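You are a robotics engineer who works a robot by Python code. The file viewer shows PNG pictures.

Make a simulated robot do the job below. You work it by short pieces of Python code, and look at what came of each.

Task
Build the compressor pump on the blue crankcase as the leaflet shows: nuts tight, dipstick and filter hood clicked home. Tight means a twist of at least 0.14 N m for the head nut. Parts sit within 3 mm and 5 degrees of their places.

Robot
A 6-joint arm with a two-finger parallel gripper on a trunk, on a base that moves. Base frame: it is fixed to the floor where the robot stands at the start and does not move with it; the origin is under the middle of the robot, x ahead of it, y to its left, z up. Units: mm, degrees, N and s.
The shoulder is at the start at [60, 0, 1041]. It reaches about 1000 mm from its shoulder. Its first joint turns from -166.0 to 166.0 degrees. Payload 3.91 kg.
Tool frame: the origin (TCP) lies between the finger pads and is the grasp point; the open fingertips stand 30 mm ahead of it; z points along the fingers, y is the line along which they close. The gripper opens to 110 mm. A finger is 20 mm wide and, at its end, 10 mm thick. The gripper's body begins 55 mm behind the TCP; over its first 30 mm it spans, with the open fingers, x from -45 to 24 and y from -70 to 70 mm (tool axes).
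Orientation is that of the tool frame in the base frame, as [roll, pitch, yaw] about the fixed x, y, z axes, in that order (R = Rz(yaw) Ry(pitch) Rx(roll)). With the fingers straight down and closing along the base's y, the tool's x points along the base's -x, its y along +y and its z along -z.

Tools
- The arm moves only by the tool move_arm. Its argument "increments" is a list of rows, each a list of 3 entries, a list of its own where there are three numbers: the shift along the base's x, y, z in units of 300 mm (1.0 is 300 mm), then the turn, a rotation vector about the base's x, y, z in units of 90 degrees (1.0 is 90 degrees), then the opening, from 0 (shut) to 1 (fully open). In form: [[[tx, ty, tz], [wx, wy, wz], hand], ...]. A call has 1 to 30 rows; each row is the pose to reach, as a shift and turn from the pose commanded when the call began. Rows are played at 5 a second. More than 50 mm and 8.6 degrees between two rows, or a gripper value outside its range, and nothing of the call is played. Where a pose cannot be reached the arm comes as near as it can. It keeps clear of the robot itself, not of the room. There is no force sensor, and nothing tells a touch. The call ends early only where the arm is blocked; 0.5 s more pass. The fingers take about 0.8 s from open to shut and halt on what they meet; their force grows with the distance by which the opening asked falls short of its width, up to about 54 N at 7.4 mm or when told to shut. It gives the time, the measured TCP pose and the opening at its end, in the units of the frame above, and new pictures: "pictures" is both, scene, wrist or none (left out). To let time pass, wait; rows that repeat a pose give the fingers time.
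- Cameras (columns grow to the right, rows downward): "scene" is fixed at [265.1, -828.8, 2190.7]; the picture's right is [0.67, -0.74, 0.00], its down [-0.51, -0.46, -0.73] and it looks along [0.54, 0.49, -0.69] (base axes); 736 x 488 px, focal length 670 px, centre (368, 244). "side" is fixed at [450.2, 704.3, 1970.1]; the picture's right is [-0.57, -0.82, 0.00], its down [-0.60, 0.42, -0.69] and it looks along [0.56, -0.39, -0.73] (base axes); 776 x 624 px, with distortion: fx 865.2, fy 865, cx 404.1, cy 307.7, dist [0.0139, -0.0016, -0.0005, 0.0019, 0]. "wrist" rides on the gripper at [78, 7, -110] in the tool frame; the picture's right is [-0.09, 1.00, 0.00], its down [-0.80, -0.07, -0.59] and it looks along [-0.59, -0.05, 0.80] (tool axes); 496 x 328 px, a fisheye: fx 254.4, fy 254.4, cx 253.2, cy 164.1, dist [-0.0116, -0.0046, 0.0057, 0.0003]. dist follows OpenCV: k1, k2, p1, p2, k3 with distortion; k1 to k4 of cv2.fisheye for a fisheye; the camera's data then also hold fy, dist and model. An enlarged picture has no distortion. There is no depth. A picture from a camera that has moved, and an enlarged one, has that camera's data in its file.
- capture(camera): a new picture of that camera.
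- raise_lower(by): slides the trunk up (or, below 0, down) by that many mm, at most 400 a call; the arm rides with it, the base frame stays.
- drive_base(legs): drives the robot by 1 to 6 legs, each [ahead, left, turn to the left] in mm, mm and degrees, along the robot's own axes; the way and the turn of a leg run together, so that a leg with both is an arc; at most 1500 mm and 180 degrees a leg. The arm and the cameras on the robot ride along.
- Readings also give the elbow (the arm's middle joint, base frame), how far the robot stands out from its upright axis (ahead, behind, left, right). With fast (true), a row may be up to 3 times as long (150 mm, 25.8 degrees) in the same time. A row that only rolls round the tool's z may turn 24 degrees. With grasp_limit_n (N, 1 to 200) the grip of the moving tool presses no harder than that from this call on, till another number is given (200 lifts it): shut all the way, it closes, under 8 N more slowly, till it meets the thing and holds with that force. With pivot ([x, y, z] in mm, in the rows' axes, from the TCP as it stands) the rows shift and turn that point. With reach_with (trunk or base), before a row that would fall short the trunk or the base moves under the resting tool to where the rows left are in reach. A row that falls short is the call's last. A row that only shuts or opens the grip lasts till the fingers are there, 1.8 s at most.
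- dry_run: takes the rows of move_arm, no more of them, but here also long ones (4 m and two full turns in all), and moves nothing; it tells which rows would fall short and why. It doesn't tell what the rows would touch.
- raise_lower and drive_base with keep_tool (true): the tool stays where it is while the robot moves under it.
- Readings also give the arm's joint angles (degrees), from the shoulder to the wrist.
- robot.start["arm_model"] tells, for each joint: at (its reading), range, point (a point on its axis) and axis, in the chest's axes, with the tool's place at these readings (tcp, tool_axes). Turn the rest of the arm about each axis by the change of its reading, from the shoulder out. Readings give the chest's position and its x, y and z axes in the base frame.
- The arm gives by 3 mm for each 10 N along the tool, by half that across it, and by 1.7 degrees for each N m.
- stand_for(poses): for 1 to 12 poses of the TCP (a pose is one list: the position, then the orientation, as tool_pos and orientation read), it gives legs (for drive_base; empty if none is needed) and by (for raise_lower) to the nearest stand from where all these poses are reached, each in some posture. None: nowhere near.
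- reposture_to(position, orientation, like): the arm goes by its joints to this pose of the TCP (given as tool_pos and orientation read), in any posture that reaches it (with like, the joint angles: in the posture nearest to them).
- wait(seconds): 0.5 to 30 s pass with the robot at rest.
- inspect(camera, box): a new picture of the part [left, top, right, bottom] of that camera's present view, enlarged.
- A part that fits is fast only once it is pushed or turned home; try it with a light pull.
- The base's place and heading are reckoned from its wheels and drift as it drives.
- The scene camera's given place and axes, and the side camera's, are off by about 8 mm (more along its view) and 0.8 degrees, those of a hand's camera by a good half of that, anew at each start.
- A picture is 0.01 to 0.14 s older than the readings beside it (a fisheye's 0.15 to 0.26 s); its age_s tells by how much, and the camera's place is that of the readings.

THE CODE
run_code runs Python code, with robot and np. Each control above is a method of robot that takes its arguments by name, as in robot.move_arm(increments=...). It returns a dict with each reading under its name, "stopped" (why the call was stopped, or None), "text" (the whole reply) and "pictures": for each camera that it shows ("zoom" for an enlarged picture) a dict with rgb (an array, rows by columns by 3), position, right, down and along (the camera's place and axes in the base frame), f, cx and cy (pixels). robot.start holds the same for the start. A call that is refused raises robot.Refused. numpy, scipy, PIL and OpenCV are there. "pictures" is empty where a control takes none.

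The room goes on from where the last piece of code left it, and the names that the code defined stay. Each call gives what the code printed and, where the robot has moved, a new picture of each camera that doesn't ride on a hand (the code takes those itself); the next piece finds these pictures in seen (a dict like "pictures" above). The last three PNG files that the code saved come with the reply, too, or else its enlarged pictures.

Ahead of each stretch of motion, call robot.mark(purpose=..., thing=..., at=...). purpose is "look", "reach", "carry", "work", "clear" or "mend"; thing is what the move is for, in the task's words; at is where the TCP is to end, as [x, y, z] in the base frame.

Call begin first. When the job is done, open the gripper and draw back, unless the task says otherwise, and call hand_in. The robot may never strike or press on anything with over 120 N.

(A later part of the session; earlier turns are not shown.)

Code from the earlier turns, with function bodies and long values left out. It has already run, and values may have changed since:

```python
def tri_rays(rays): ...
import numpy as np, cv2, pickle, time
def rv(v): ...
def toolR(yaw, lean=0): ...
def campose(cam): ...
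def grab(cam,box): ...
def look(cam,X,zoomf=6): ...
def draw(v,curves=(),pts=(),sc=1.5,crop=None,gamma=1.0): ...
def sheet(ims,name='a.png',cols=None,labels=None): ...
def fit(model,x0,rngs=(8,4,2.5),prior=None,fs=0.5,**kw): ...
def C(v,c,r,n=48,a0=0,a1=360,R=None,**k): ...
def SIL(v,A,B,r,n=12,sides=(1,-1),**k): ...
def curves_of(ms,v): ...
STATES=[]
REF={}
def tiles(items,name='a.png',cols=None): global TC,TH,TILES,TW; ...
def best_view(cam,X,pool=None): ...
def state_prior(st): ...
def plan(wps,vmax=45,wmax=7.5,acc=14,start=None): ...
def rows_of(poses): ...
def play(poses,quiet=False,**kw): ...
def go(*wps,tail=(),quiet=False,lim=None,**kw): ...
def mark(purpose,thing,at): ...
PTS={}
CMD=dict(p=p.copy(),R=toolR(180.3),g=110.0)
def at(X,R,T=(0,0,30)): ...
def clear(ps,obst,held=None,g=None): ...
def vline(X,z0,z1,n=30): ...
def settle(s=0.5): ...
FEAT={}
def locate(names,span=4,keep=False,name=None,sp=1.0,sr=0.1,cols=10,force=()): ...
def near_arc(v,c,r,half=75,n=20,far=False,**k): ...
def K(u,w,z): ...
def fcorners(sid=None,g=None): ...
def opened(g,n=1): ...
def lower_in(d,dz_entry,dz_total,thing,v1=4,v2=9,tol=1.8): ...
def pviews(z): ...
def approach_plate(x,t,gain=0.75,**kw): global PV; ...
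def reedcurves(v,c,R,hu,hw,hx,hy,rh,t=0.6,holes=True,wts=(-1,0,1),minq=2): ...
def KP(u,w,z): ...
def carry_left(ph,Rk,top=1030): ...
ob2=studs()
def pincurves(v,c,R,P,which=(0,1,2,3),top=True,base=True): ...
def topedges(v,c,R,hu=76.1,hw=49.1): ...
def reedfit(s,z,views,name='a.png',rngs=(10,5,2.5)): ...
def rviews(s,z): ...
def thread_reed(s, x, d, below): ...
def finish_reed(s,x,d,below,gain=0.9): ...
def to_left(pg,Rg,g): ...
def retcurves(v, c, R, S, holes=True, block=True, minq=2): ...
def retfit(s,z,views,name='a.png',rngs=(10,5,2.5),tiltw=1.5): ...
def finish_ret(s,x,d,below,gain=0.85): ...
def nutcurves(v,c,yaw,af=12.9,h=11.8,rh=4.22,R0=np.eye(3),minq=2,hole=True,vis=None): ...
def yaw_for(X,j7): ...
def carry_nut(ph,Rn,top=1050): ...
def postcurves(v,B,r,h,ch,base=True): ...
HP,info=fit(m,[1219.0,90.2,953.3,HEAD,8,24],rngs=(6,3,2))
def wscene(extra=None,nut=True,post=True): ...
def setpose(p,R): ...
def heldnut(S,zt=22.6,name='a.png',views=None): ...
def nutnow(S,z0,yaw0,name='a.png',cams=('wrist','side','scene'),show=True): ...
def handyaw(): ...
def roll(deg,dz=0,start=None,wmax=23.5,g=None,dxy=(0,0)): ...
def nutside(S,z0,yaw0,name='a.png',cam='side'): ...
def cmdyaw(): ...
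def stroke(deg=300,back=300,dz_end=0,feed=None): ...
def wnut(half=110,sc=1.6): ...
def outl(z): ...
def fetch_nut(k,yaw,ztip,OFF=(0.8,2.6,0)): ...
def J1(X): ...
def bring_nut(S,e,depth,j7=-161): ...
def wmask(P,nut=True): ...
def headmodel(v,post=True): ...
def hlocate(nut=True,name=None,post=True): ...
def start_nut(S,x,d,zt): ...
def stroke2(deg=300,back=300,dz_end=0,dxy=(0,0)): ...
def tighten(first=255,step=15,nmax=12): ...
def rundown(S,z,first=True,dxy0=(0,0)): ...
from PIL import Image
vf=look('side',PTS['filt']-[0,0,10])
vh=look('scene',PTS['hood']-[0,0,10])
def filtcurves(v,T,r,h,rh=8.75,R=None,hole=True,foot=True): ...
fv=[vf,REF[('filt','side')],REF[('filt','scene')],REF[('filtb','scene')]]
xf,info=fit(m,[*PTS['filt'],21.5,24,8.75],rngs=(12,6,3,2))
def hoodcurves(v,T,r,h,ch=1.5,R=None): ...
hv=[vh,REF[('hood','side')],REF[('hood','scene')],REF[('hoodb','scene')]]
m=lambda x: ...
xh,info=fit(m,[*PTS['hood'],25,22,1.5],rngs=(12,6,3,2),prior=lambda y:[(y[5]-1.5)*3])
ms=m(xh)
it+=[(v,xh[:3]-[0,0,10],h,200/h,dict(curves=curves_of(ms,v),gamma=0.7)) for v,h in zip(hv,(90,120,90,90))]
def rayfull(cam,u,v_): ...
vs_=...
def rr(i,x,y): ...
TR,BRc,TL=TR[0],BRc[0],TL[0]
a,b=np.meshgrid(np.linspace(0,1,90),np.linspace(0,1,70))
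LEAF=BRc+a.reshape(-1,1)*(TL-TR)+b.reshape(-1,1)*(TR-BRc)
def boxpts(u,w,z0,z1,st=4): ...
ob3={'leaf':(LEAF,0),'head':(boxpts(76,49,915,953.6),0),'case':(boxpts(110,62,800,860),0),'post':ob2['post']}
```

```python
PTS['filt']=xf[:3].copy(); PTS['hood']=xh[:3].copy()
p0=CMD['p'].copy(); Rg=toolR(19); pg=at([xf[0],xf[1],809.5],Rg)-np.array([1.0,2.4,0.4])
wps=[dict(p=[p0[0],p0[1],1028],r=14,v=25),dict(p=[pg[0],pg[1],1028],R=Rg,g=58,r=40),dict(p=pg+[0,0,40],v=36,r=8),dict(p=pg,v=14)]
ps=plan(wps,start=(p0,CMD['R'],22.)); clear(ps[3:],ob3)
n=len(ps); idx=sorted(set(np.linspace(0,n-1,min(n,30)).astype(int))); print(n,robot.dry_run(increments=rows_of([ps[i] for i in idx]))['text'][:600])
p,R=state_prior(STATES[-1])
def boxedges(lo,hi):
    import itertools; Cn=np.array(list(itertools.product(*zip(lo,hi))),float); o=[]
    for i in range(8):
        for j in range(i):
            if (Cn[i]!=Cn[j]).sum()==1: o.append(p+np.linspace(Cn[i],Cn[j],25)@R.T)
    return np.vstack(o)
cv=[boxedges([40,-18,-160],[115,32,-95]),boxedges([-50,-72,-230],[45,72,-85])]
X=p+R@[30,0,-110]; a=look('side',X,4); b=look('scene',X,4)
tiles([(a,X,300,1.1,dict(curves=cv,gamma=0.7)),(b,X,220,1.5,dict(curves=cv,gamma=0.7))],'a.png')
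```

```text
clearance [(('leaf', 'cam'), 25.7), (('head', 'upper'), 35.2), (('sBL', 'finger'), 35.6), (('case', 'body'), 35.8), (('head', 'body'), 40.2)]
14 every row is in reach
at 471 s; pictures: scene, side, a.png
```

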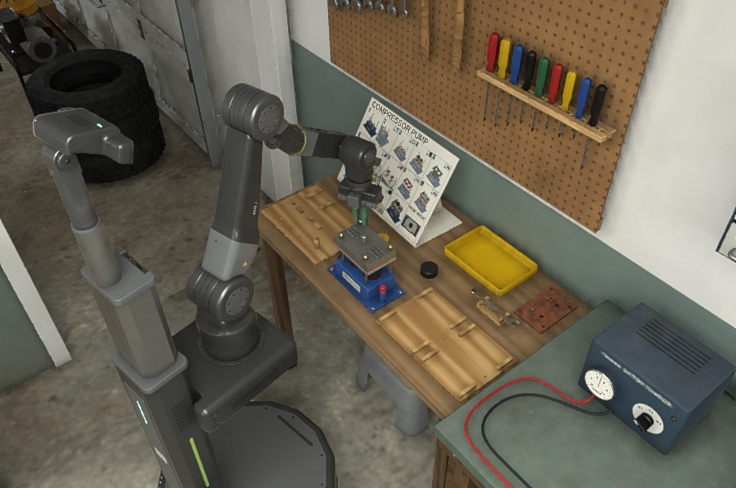

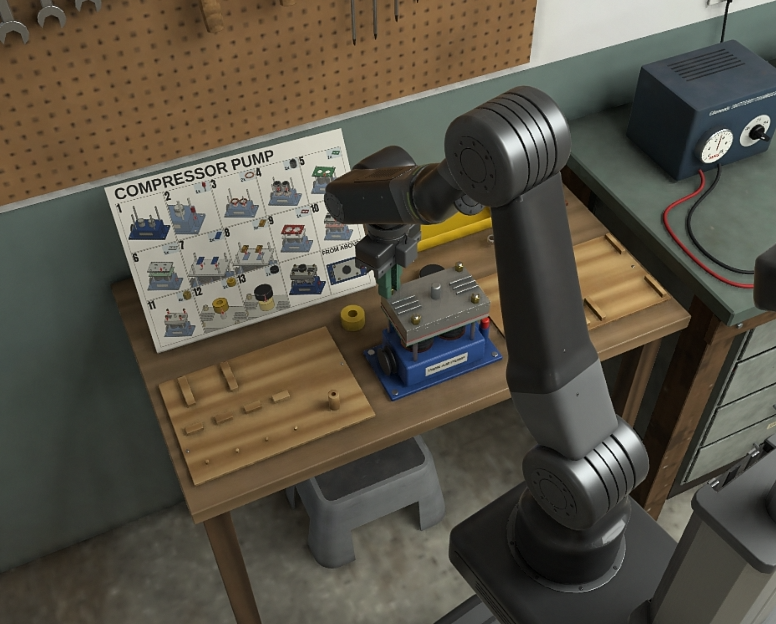

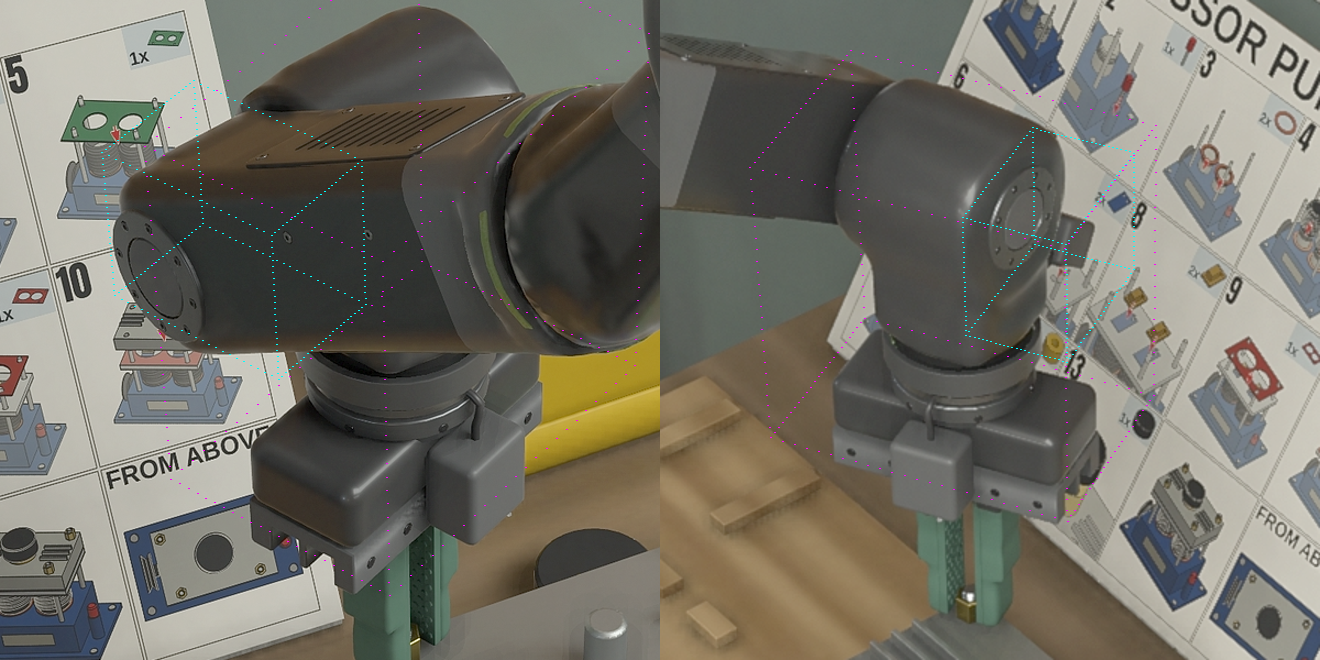

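```python
mark('clear','head nut',p0+[0,0,35])
play(opened(22),quiet=True)
mark('reach','filter',pg)
play(ps); settle()
FEAT['filt']=(lambda v,X:[C(v,X,8.75,32)]+[near_arc(v,X,21.5,35,12),near_arc(v,X,21.5,35,12,far=True),near_arc(v,X-[0,0,24],21.5,35,12)],22)
locate(['filt'],force=['filt'],name='b.png')
X=PTS['filt']; F=fcorners(); print('tips',F.mean(0),X)
vv=[look('wrist',X,3),look('side',X),look('scene',X)]
tiles([(v,X,h,190/h,dict(pts=[F],gamma=0.75)) for v,h in zip(vv,(160,130,100))],'a.png')
```

```text
sid 242 t 474.8 rows 14 p [1368.8  161.2  838.8] p-cmd [ 0.36  2.49 -0.3 ] rot [-0.19 -0.06 -0.1 ] g 58.3 q [-5.7, 55.8, 0.0, 76.5, -0.3, 47.6, 167.3] chest z 1041.2
sid 243 t 475.3 p-cmd [ 0.46  2.59 -0.2 ] rot [-0.19 -0.06 -0.1 ] g 58.3
locate {'filt': 0.0} vs reading [-0.07 -0.1   0.05 -0.    0.    0.  ] sd [0.51 0.18 0.87]
state 243 true-cmd [ 1.12  1.82 -1.05] rot [-0.18 -0.06 -0.04]
tips [1369.59  160.44  808.05] [1369.44  161.11  823.01]
at 475 s; pictures: scene, side, b.png, a.png
```

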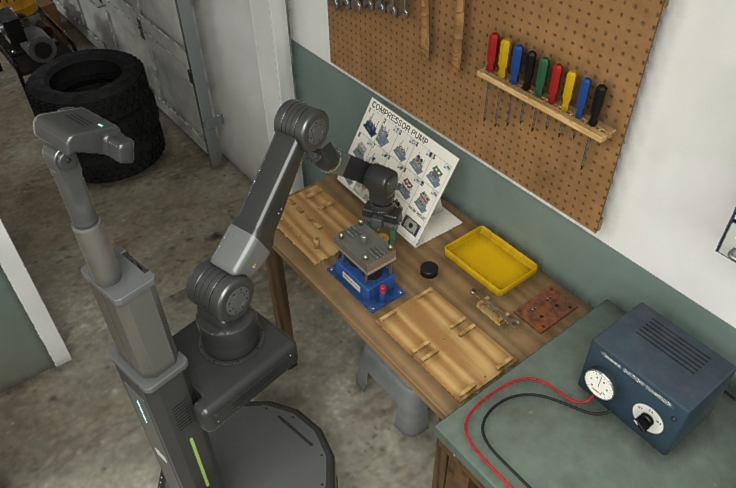

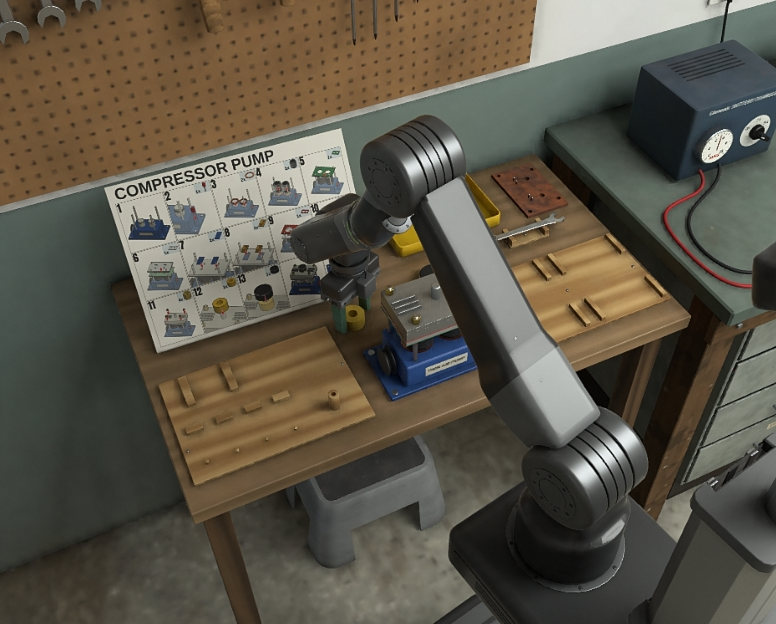

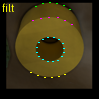

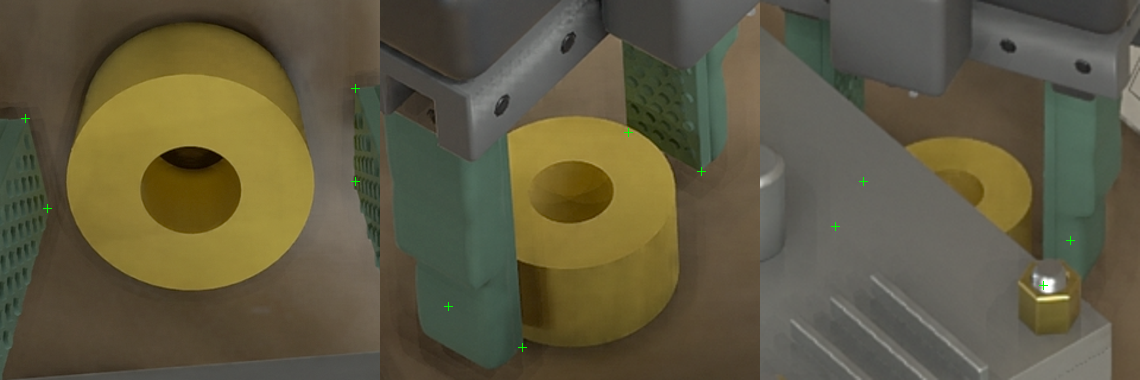

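```python
mark('reach','filter',CMD['p']+[0,0.5,0])
play([(CMD['p']+[0,0.5,0],CMD['R'],0.)],grasp_limit_n=18)
assert 39<STATES[-1]['g']<45
POST=np.array([HP[0],HP[1],979.8])
p0=CMD['p'].copy(); Rk=toolR(19); ph=np.array([POST[0],POST[1],979.8+4+39.3])-[1.0,2.3,0.0]
ps=plan([dict(p=p0+[0,0,10],v=10,r=4),dict(p=[p0[0]-8,p0[1],1055],r=55,v=40),dict(p=[ph[0],ph[1],1050],r=22,v=35),dict(p=ph,v=9)])
clear(ps,ob3,held=([-21.5,-21.5,15],[21.5,21.5,39.5]),g=43)
mark('carry','filter',ph)
play(ps); settle()
p,R=state_prior(STATES[-1]); campose('wrist'); p,R=state_prior(STATES[-1]); T0=p+R@[0,0,15.3]
vv=[look('wrist',T0-[0,0,22],2.5),look('side',T0-[0,0,20]),look('scene',T0-[0,0,20])]
tiles([(v,T0-[0,0,22],h,220/h,dict(gamma=0.75)) for v,h in zip(vv,(160,160,110))],'a.png')
```

```text
sid 244 t 477.3 rows 1 p [1367.3  160.1  839.3] p-cmd [-1.14  0.89  0.2 ] rot [ 0.13 -0.06  0.  ] g 39.4 q [-5.6, 55.8, 0.0, 76.5, 0.0, 47.6, 167.0] chest z 1041.2
clearance [(('post', 'held'), -4.4), (('post', 'finger'), 15.2), (('leaf', 'cam'), 29.5), (('head', 'held'), 30.0), (('sFR', 'held'), 34.2)]
sid 245 t 480.7 rows 15 p [1217.2   89.3 1024.1] p-cmd [-1.02  1.63  1.  ] rot [ 0.13 -0.06  0.  ] g 39.3 q [2.1, 24.1, 0.0, 96.2, 0.0, 59.7, 159.3] chest z 1042.5
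sid 246 t 481.2 p-cmd [-1.02  1.63  1.2 ] rot [ 0.13 -0.06  0.  ] g 39.3
at 481 s; pictures: scene, side, a.png
```

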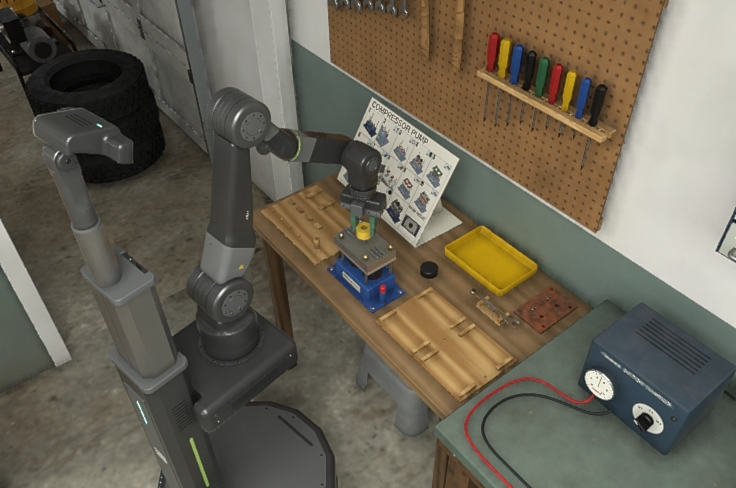

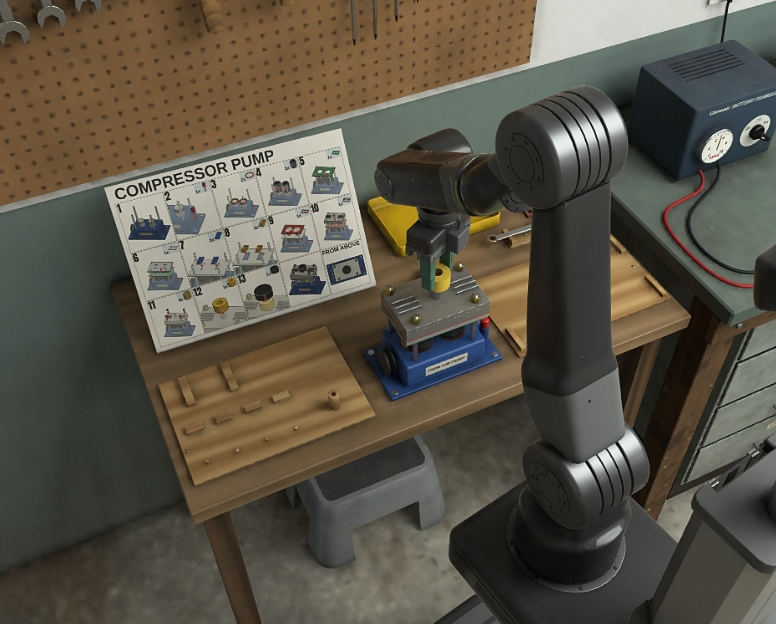

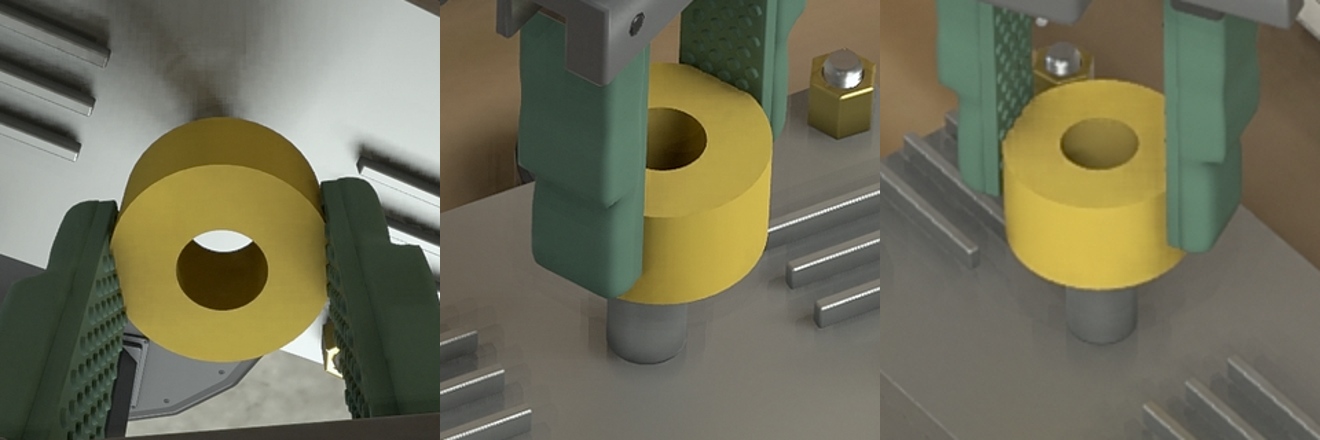

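```python
def freemask(v,P,g,extra=1.0):
    p,R=state_prior(STATES[-1]); Q=(P-p)@R; cam=(v.pose()[0]-p)@R; ok=np.ones(len(P),bool); D=cam-Q; D/=np.linalg.norm(D,axis=1)[:,None]
    for s_ in np.arange(0.0,160,1.0):
        Y=Q+s_*D; ok&=~((np.abs(Y[:,0])<10+extra)&(np.abs(Y[:,1])>g/2-extra)&(np.abs(Y[:,1])<g/2+np.where(Y[:,2]<13,15,10.5)+extra)&(Y[:,2]<30+extra)&(Y[:,2]>-55))
        if v.cam!='wrist': ok&=~((Y[:,0]<24+extra)&(Y[:,0]>np.where(np.abs(Y[:,1])<20,-46,-25))&(np.abs(Y[:,1])<70)&(Y[:,2]<-48)&(Y[:,2]>-110))
    return ok
def masked(fn,x0,views,g):
    mk=[[freemask(v,q[1],g) for q in fn(v,x0)] for v in views]
    def m(x):
        o=[]
        for v,mm in zip(views,mk):
            for q,k in zip(fn(v,x),mm):
                if k.sum()>=2: o.append((v,q[1][k],q[2][k],q[3]))
        return o
    return m
def tiltR(x): return rv(np.array([x[3],x[4],0])*0.017453)
def heldcyl(fn,h,zt,name='a.png',free=False):
    campose('wrist'); p,R=state_prior(STATES[-1]); T0=p+R@[0,0,zt]+[0.6,0,-0.5]
    views=[look('side',T0-[0,0,20]),look('scene',T0-[0,0,20])]
    m=masked(fn,[*T0,0,0],views,STATES[-1]['g'])
    x,info=fit(m,[*T0,0,0],rngs=(9,5,2.5),prior=lambda y:np.array(y[3:])*0.5); B=x[:3]-tiltR(x)[:,2]*h
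    print('top',x[:3],'tilt',x[3:],'foot',B,'foot-post',B[:2]-POST[:2],'in tool',R.T@(x[:3]-p),round(info['med'],2),round(info['inl'],2))
    ms=m(x)
    if name: tiles([(v,T0-[0,0,22],hh,260/hh,dict(curves=curves_of(ms,v),gamma=0.7)) for v,hh in zip(views,(160,110))],name)
    return x,B,views
ffn=lambda v,x:filtcurves(v,np.array(x[:3]),21.5,24,8.74,R=tiltR(x))
x,B,views=heldcyl(ffn,24,15.3)
mp=lambda y:sum([SIL(v,np.array([y[0],y[1],955.]),np.array([y[0],y[1],966.]),7.92,12)+[near_arc(v,np.array([y[0],y[1],953.6]),7.92,60,12)] for v in views],[])
y,info=fit(mp,POST[:2],rngs=(5,2.5)); print('post',y,POST,info['med'],info['inl'])
```

```text
top [1217.97   89.44 1008.98] tilt [-0.31 -0.01] foot [1217.97   89.31  984.98] foot-post [-1.25 -0.66] in tool [ 0.39 -0.39 14.49] 0.15 0.98
post [1218.89   90.65] [1219.22   89.97  979.8 ] 0.2913559946628047 0.828125
at 481 s; pictures: a.png
```

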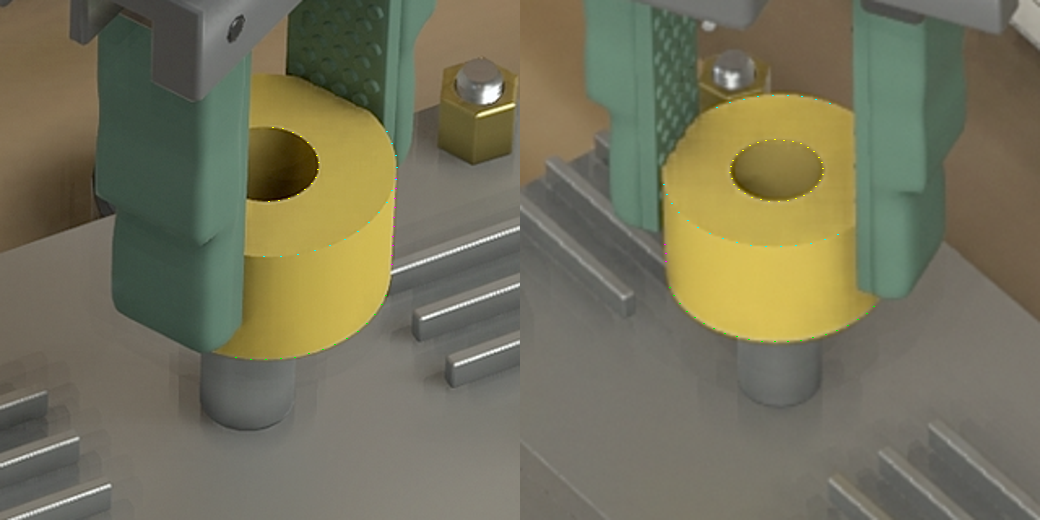

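```python
POST[:2]=[1219.05,90.3]
ok=lower_in([0.8,0.75],10,31.4,'filter',v1=4,v2=9,tol=2.2); settle()
x,B,views=heldcyl(ffn,24,14.8); print(ok,CMD['p'])
```

```text
sid 247 t 482.1 rows 3 p [1217.1   91.1 1013.5] p-cmd [-1.92  2.68  0.4 ] rot [ 0.09  0.03 -0.  ] g 39.3 q [1.9, 25.2, 0.0, 96.7, 0.0, 58.1, 159.5] chest z 1042.4
sid 248 t 483.1 rows 4 p [1217.4   88.2  992.8] p-cmd [-1.62 -0.22  1.1 ] rot [ 0.13 -0.06  0.  ] g 39.4 q [2.0, 27.1, 0.0, 98.0, 0.0, 54.8, 159.4] chest z 1042.5
give -0.10000000000002274
sid 249 t 483.6 p-cmd [-1.82 -0.22  1.1 ] rot [ 0.16 -0.16  0.  ] g 39.3
top [1219.03   89.99  977.84] tilt [-0.1  -0.21] foot [1219.12   89.95  953.84] foot-post [ 0.07 -0.35] in tool [ 0.76 -0.78 14.53] 0.14 0.94
True [1219.02   88.42  991.7 ]
at 484 s; pictures: scene, side, a.png
```

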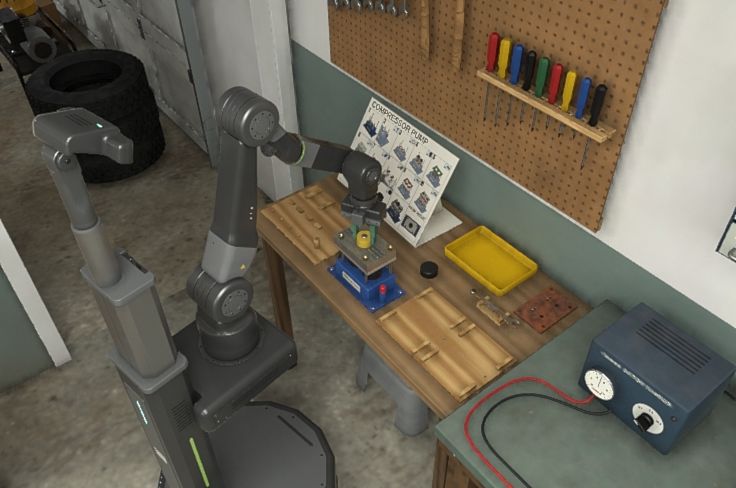

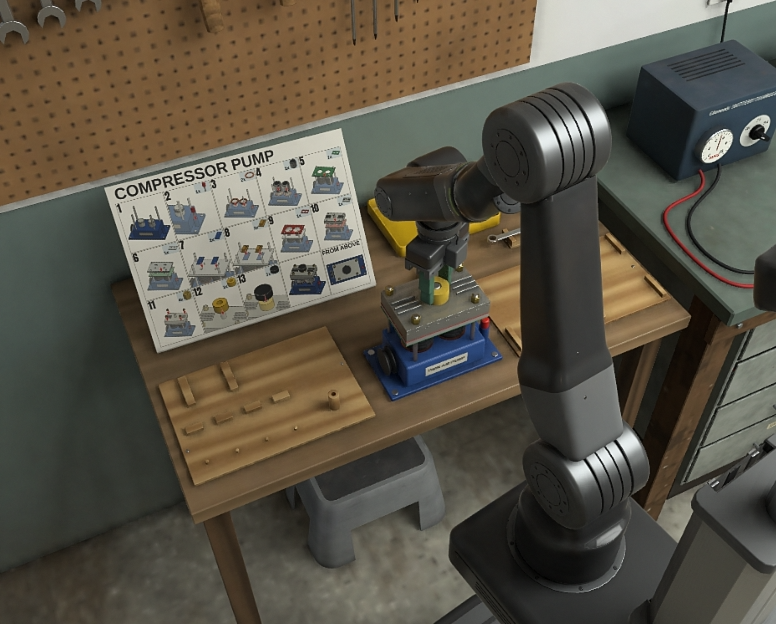

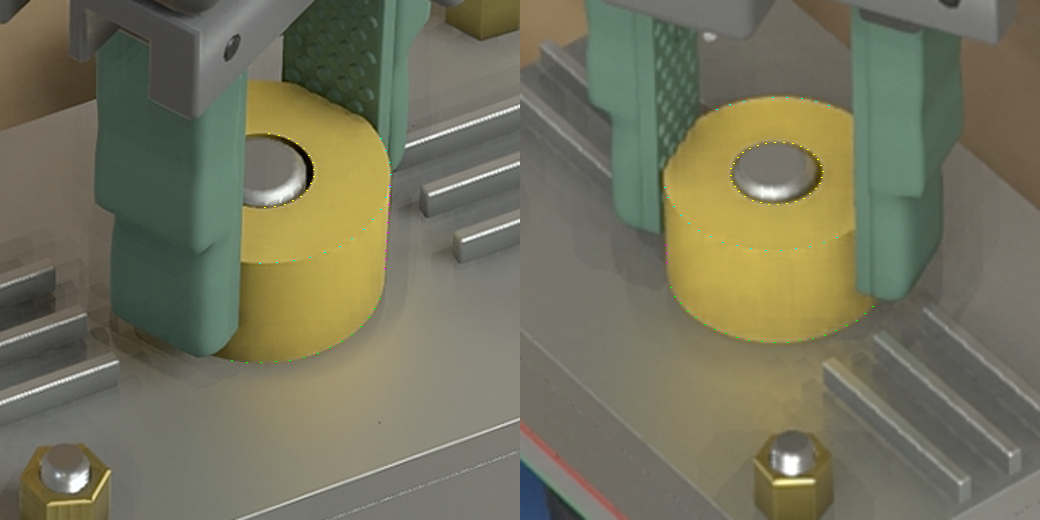

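```python
Rg=toolR(14); pg=at([xh[0],xh[1],808.3],Rg)
v=look('scene',xh[:3],3); v2=best_view('side',xh[:3],[REF[('hood','side')]])
Fp=np.array([pg+Rg@[a,s_*(34+b),30] for s_ in (1,-1) for a,b in ((-10,0),(10,0),(10,10),(-10,10))])
tiles([(v,xh[:3],200,1.8,dict(pts=[Fp],gamma=0.8)),(v2,xh[:3],280,1.28,dict(pts=[Fp],gamma=0.8))],'a.png')
p0=CMD['p'].copy(); pg=pg-np.array([0.8,2.2,-0.3])
wps=[dict(p=[p0[0],p0[1],1032],r=14,v=25),dict(p=[pg[0],pg[1],1030],R=Rg,g=68,r=50),dict(p=pg+[0,0,40],v=38,r=8),dict(p=pg,v=14)]
ob3['filt']=(vline(POST,954,957,3),21.5)
ps=plan(wps,start=(p0,CMD['R'],56.)); clear(ps[2:],ob3)
n=len(ps); print(n,robot.dry_run(increments=rows_of(ps))['text'][:600])
```

```text
clearance [(('post', 'finger'), 14.7), (('filt', 'finger'), 23.8), (('sBR', 'finger'), 33.2), (('leaf', 'cam'), 42.6), (('head', 'upper'), 45.0)]
16 every row is in reach
at 484 s; pictures: scene, side, a.png
```

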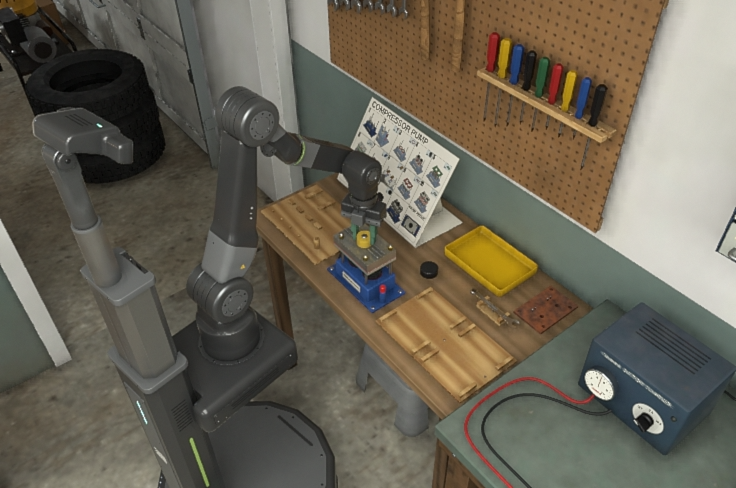

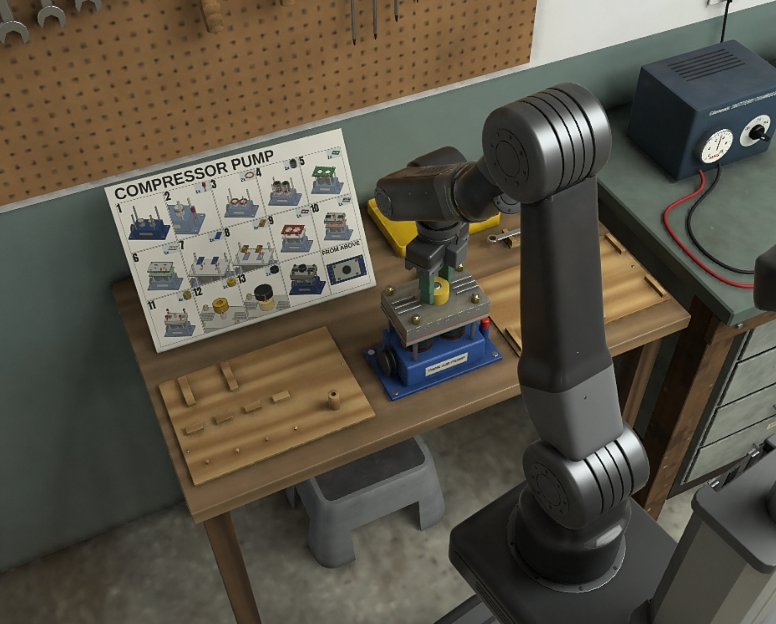

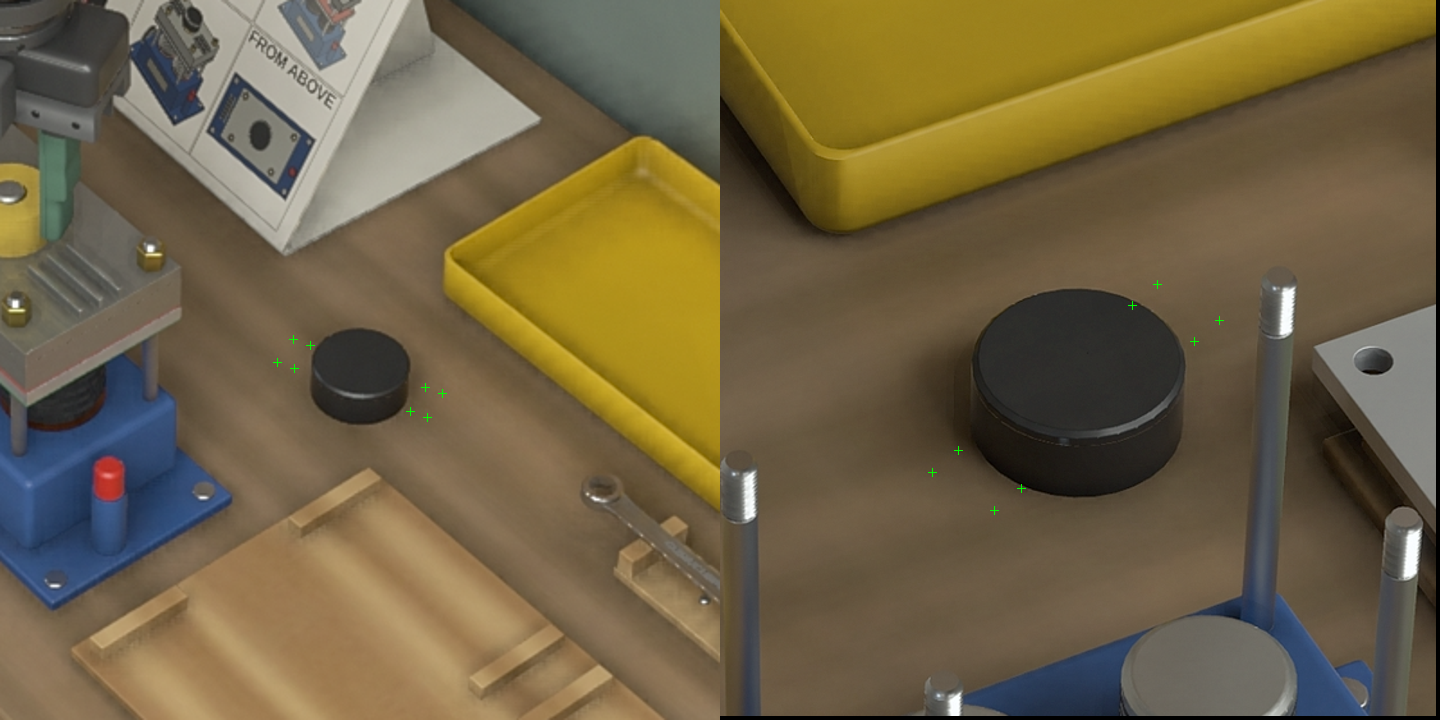

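```python
r=robot.inspect(camera='side',box=[140,280,215,350]); a=Image.fromarray(r['pictures']['zoom']['rgb'])
r=robot.inspect(camera='side',box=[100,120,385,355]); b=Image.fromarray(r['pictures']['zoom']['rgb'])
sheet([a,b],'a.png')
```

```text
at 484 s; pictures: a.png
```

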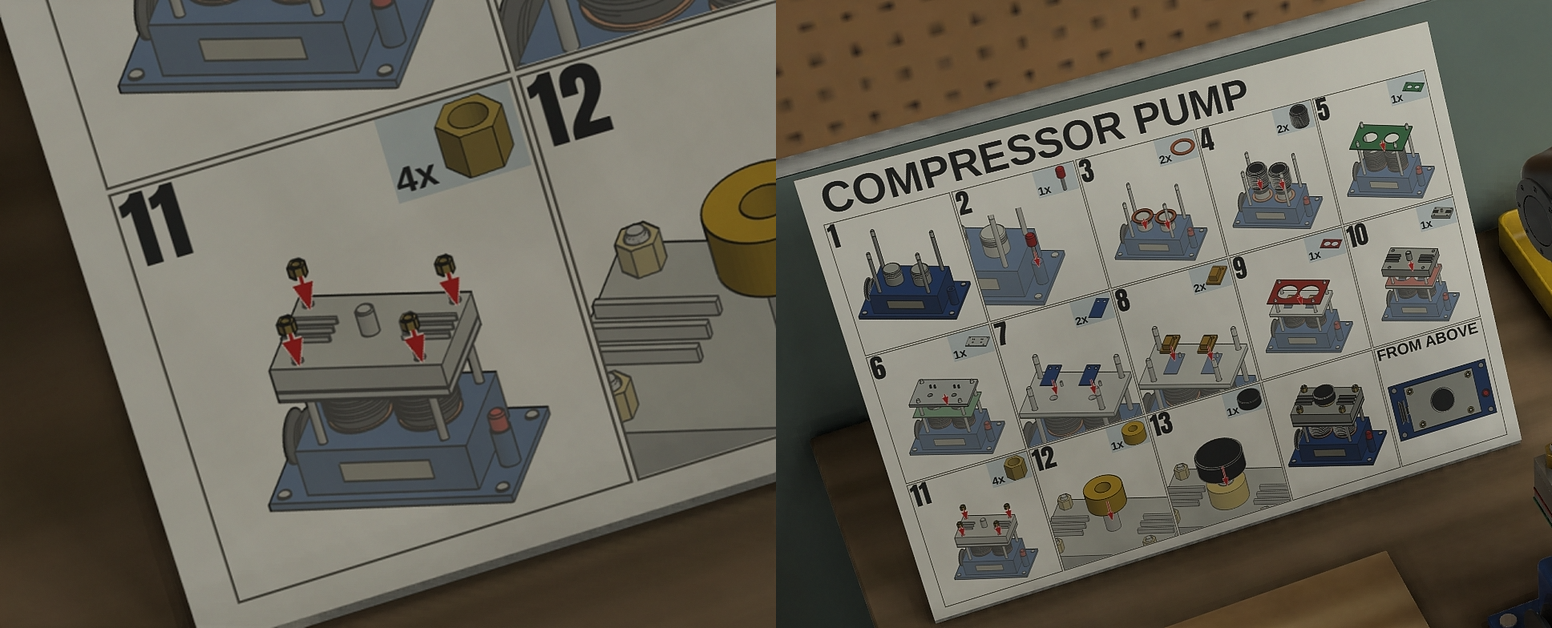

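```python
mark('clear','filter',p0+[0,0,40])
play(opened(56),quiet=True)
mark('reach','filter hood',pg)
play(ps); settle()
FEAT['hood']=(lambda v,X:[near_arc(v,X,25.2,40,14,far=True),near_arc(v,X-[0,0,21.9],26.27,50,16)]+SIL(v,X-[0,0,3],X-[0,0,19],26.27,6),27)
locate(['hood'],force=['hood'],name='b.png')
X=PTS['hood']; F=fcorners(); print('tips',F.mean(0),X)
vv=[look('wrist',X,2.5),look('side',X),look('scene',X)]
tiles([(v,X,h,190/h,dict(pts=[F],gamma=0.75)) for v,h in zip(vv,(160,130,100))],'a.png')
fv=[look('side',POST),look('scene',POST)]
m=lambda x:sum([ffn(v,x) for v in fv],[]); xq,info=fit(m,[POST[0],POST[1],977.6,0,0],rngs=(6,3,2),prior=lambda y:np.array(y[3:])*0.5); print('filter',xq,info['med'],info['inl'])
tiles([(v,POST-[0,0,10],h,200/h,dict(curves=curves_of(m(xq),v),gamma=0.75)) for v,h in zip(fv,(130,90))],'c.png')
```

```text
sid 251 t 488.1 rows 16 p [1369.6  -21.1  840. ] p-cmd [0.24 3.05 1.4 ] rot [0.15 0.24 0.2 ] g 68.3 q [12.5, 58.6, 0.0, 69.7, 0.1, 51.9, 153.6] chest z 1040.1
sid 252 t 488.6 p-cmd [0.04 3.15 1.5 ] rot [0.15 0.24 0.2 ] g 68.3
locate {'hood': 0.1} vs reading [-0.61 -0.59  0.36 -0.03  0.03 -0.  ] sd [0.54 0.16 0.93]
state 252 true-cmd [-0.06  2.2   0.89] rot [0.13 0.19 0.24]
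tips [1369.2   -21.88  809.49] [1370.16  -21.95  820.94]
filter [1218.95   90.03  977.68   -0.08   -0.32] 0.20160428315322898 0.9872340425531915
at 489 s; pictures: scene, side, b.png, a.png, c.png
```

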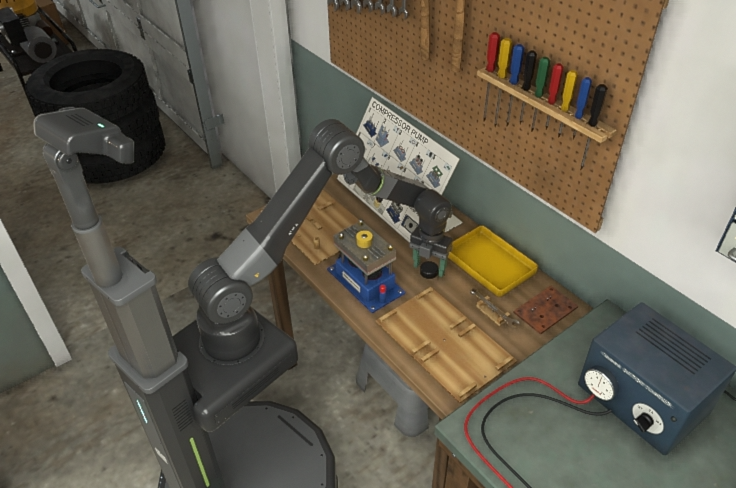

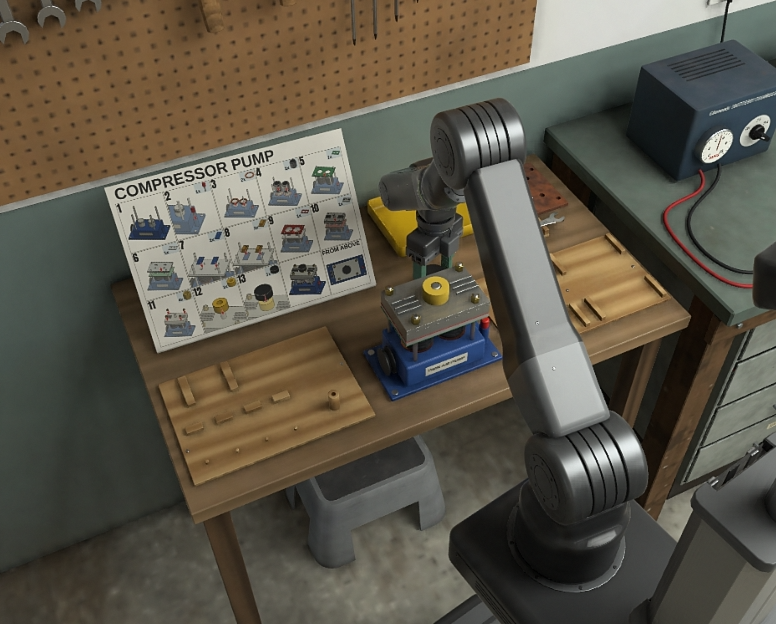

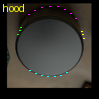

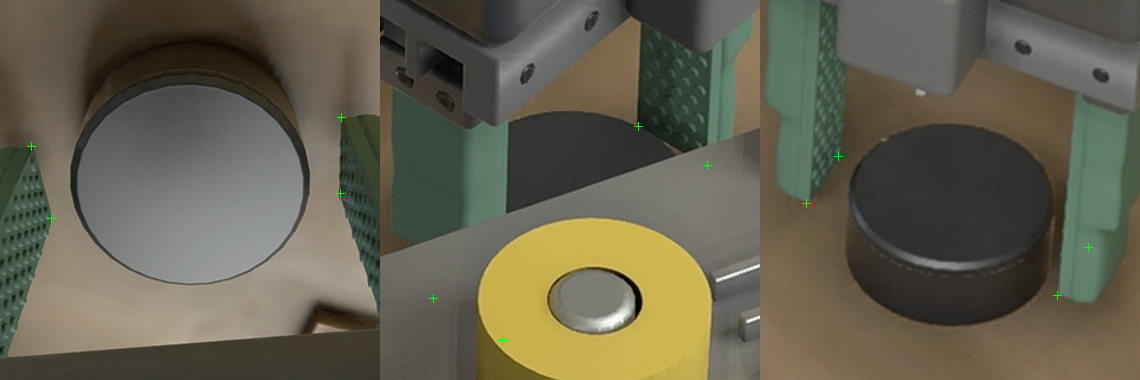

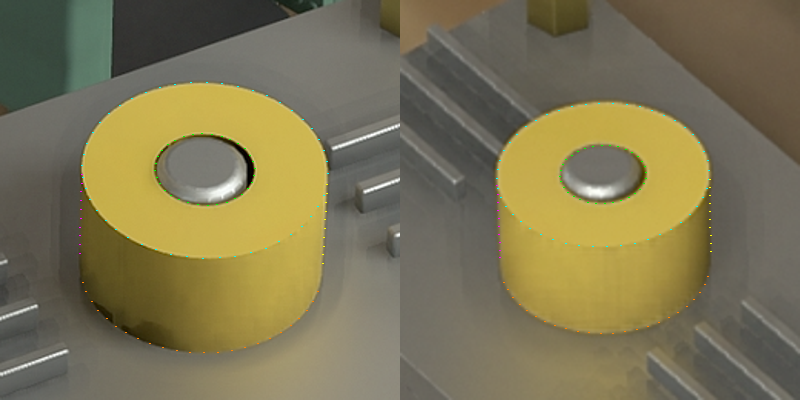

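```python
POST[:2]=[1218.95,90.45]
q=CMD['p']+[0.7,0,-1.3]; mark('reach','filter hood',q)
play([(q,CMD['R'],64.),(q,CMD['R'],0.)],grasp_limit_n=35)
assert 47<STATES[-1]['g']<54
p0=CMD['p'].copy(); ph=np.array([POST[0],POST[1],979.8+3+39.2])-[0.3,1.9,0.6]
ps=plan([dict(p=p0+[0,0,10],v=10,r=4),dict(p=[p0[0]-8,p0[1]+4,1055],r=60,v=40),dict(p=[ph[0],ph[1],1050],r=22,v=35),dict(p=ph,v=9)])
clear(ps,{k:ob3[k] for k in ob3 if k not in('post','filt')},held=([-26.5,-26.5,17],[26.5,26.5,39.5]),g=52)
mark('carry','filter hood',ph)
play(ps); settle()
hfn=lambda v,x:hoodcurves(v,np.array(x[:3]),26.27,21.87,1.12,R=tiltR(x))
x,B,views=heldcyl(hfn,21.87,17.3)
```

```text
sid 253 t 489.9 rows 2 p [1369.9  -19.6  838.8] p-cmd [-0.16  4.55  1.5 ] rot [-0.05  0.19  0.2 ] g 51.3 q [12.3, 58.8, 0.0, 69.5, -0.1, 51.7, 153.9] chest z 1040.0
clearance [(('sFR', 'held'), 27.7), (('head', 'held'), 28.3), (('sFL', 'finger'), 35.0), (('sFL', 'held'), 37.3), (('head', 'finger'), 37.8)]
sid 254 t 493.6 rows 16 p [1219.1   91.2 1022.4] p-cmd [0.45 2.65 1.  ] rot [-0.05  0.19  0.2 ] g 51.3 q [1.8, 24.4, 0.0, 96.0, -0.1, 59.8, 164.4] chest z 1039.7
sid 255 t 494.1 p-cmd [0.65 2.75 1.  ] rot [-0.05  0.19  0.2 ] g 51.3
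top [1218.06   91.14 1005.89] tilt [ 0.32 -0.15] foot [1218.12   91.26  984.02] foot-post [-0.83  0.81] in tool [-1.2  -0.07 16.01] 0.2 0.82
at 494 s; pictures: scene, side, a.png
```

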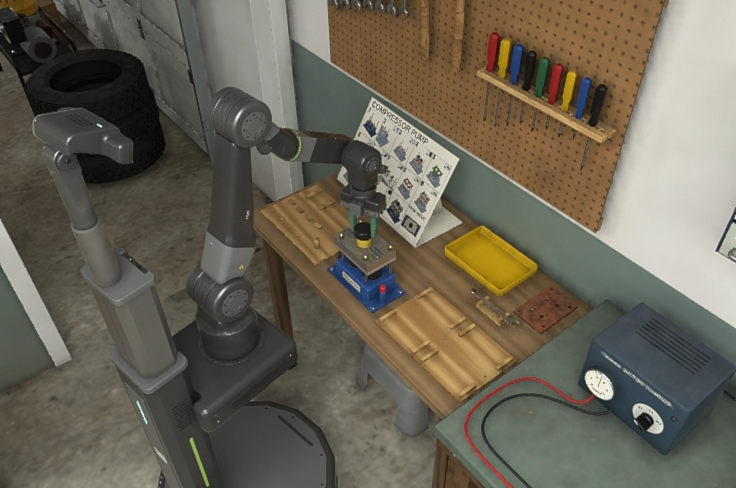

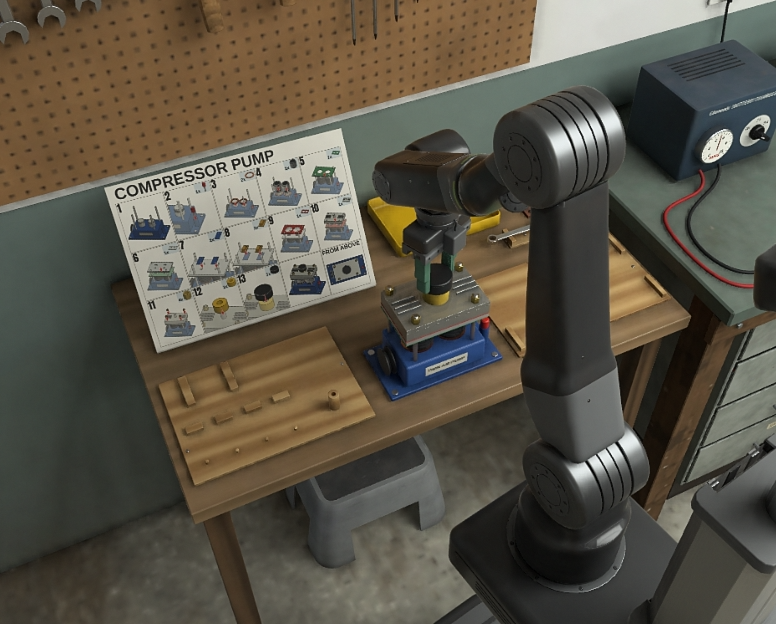

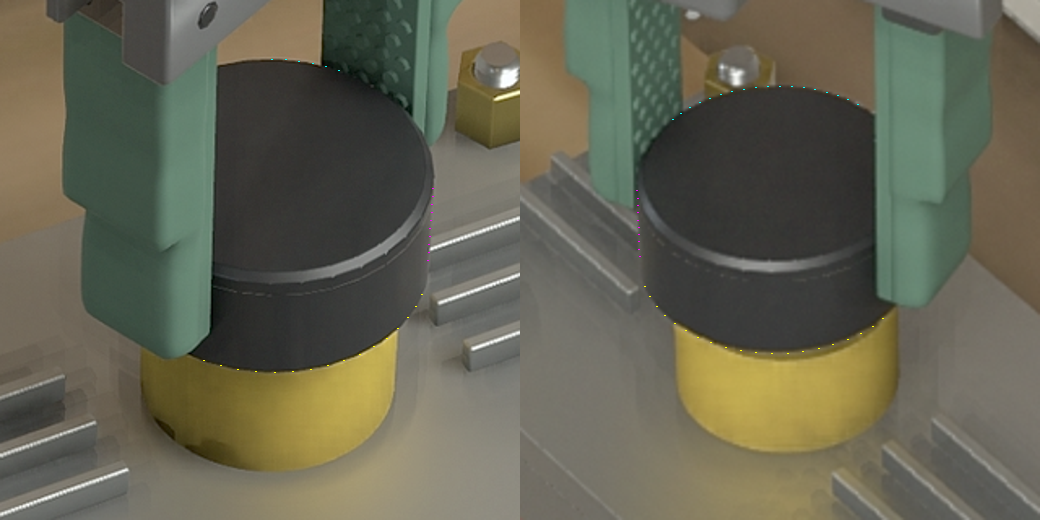

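```python
Z0=CMD['p'][2]-x[2]   # commanded height less the hood's top, unloaded
ok=lower_in([0.6,-0.7],10,22,'filter hood',v1=4,v2=6,tol=2.2); settle()
x,B,views=heldcyl(hfn,21.87,16.5); print(ok,CMD['p'],'held back',x[2]-(CMD['p'][2]-Z0))
```

```text
sid 256 t 494.9 rows 3 p [1218.5   89.6 1012.8] p-cmd [-0.75  1.75  1.4 ] rot [-0.07  0.29  0.2 ] g 51.3 q [1.9, 25.4, 0.0, 96.7, -0.1, 58.2, 164.3] chest z 1039.6
sid 257 t 495.8 rows 3 p [1219.2   90.4 1001.5] p-cmd [-0.05  2.55  2.1 ] rot [0.05 0.22 0.2 ] g 51.3 q [1.9, 26.4, 0.0, 97.3, 0.0, 56.4, 164.2] chest z 1039.7
give 1.1000000000000227
sid 258 t 496.4 p-cmd [-0.15  2.55  2.2 ] rot [0.05 0.22 0.2 ] g 51.3
top [1218.41   90.13  985.05] tilt [-0.19  0.11] foot [1218.37   90.05  963.18] foot-post [-0.58 -0.4 ] in tool [-0.56  0.21 15.71] 0.22 0.89
True [1219.25   87.85  999.4 ] held back 1.1669415971763328
at 496 s; pictures: scene, side, a.png
```

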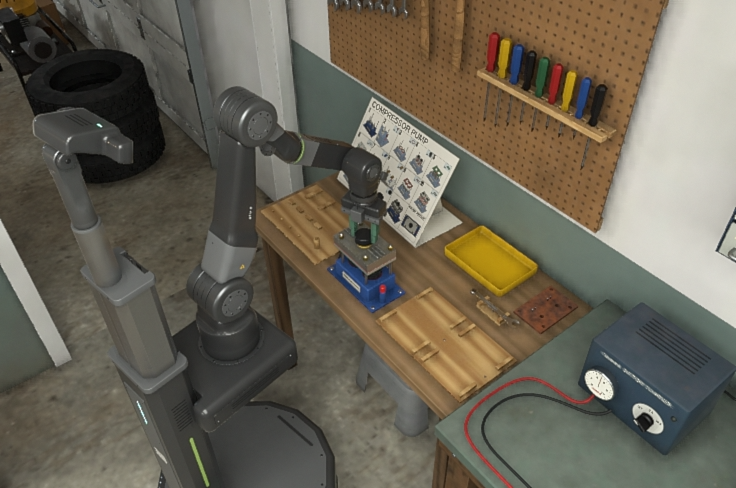

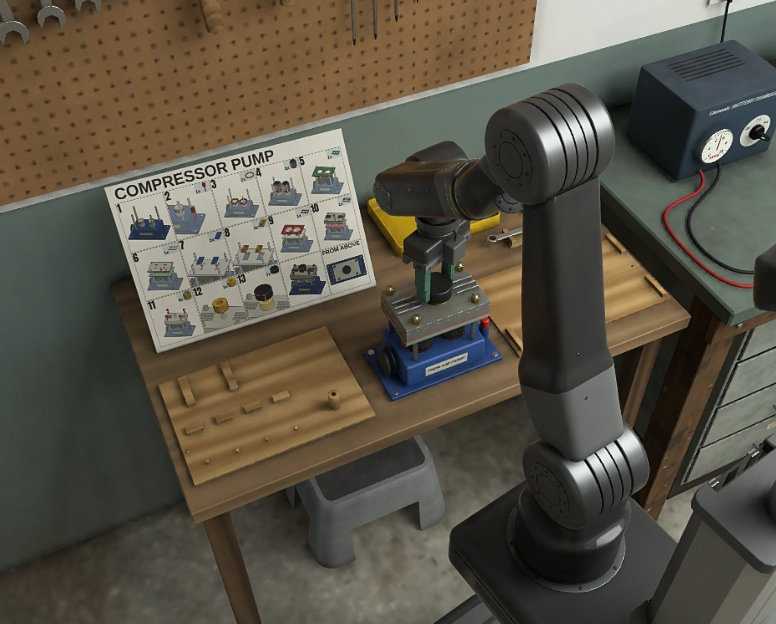

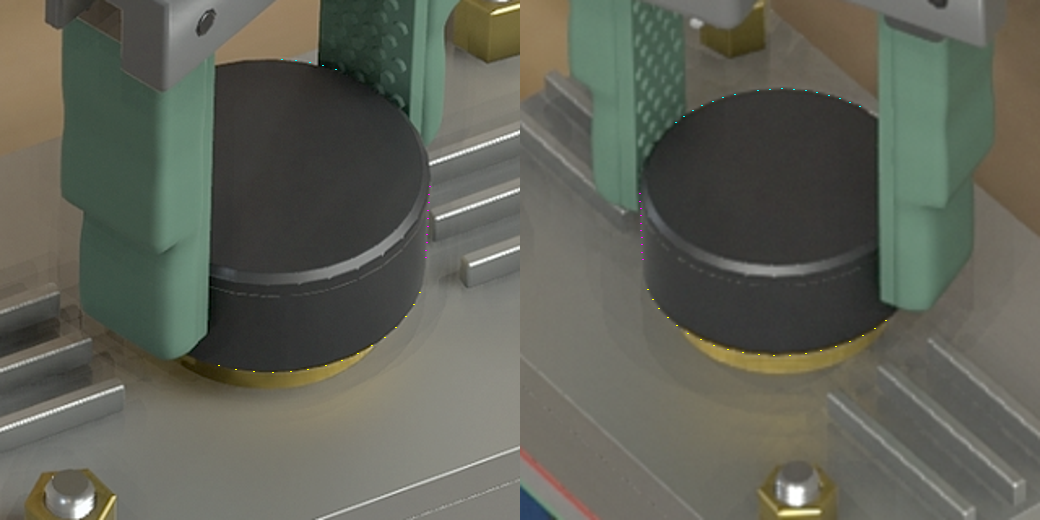

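```python
q=CMD['p']+[0.2,0.2,-4]; mark('work','filter hood',q)
go(dict(p=q,v=2)); settle()
x,B,views=heldcyl(hfn,21.87,16.0); print(CMD['p'],'held back',x[2]-(CMD['p'][2]-Z0))
```

```text
sid 259 t 497.1 rows 3 p [1219.2   91.4 1000.3] p-cmd [-0.25  3.35  4.9 ] rot [-0.02  0.1   0.2 ] g 51.3 q [1.9, 26.6, 0.0, 97.3, 0.0, 56.1, 164.2] chest z 1039.8
sid 260 t 497.6 p-cmd [-0.25  3.35  4.9 ] rot [-0.02  0.1   0.2 ] g 51.3
top [1218.7    90.94  983.76] tilt [-0.15 -0.08] foot [1218.73   90.89  961.89] foot-post [-0.22  0.44] in tool [-1.25 -0.39 16.4 ] 0.24 0.91
[1219.45   88.05  995.4 ] held back 3.8732328798619164
at 498 s; pictures: scene, side, a.png
```

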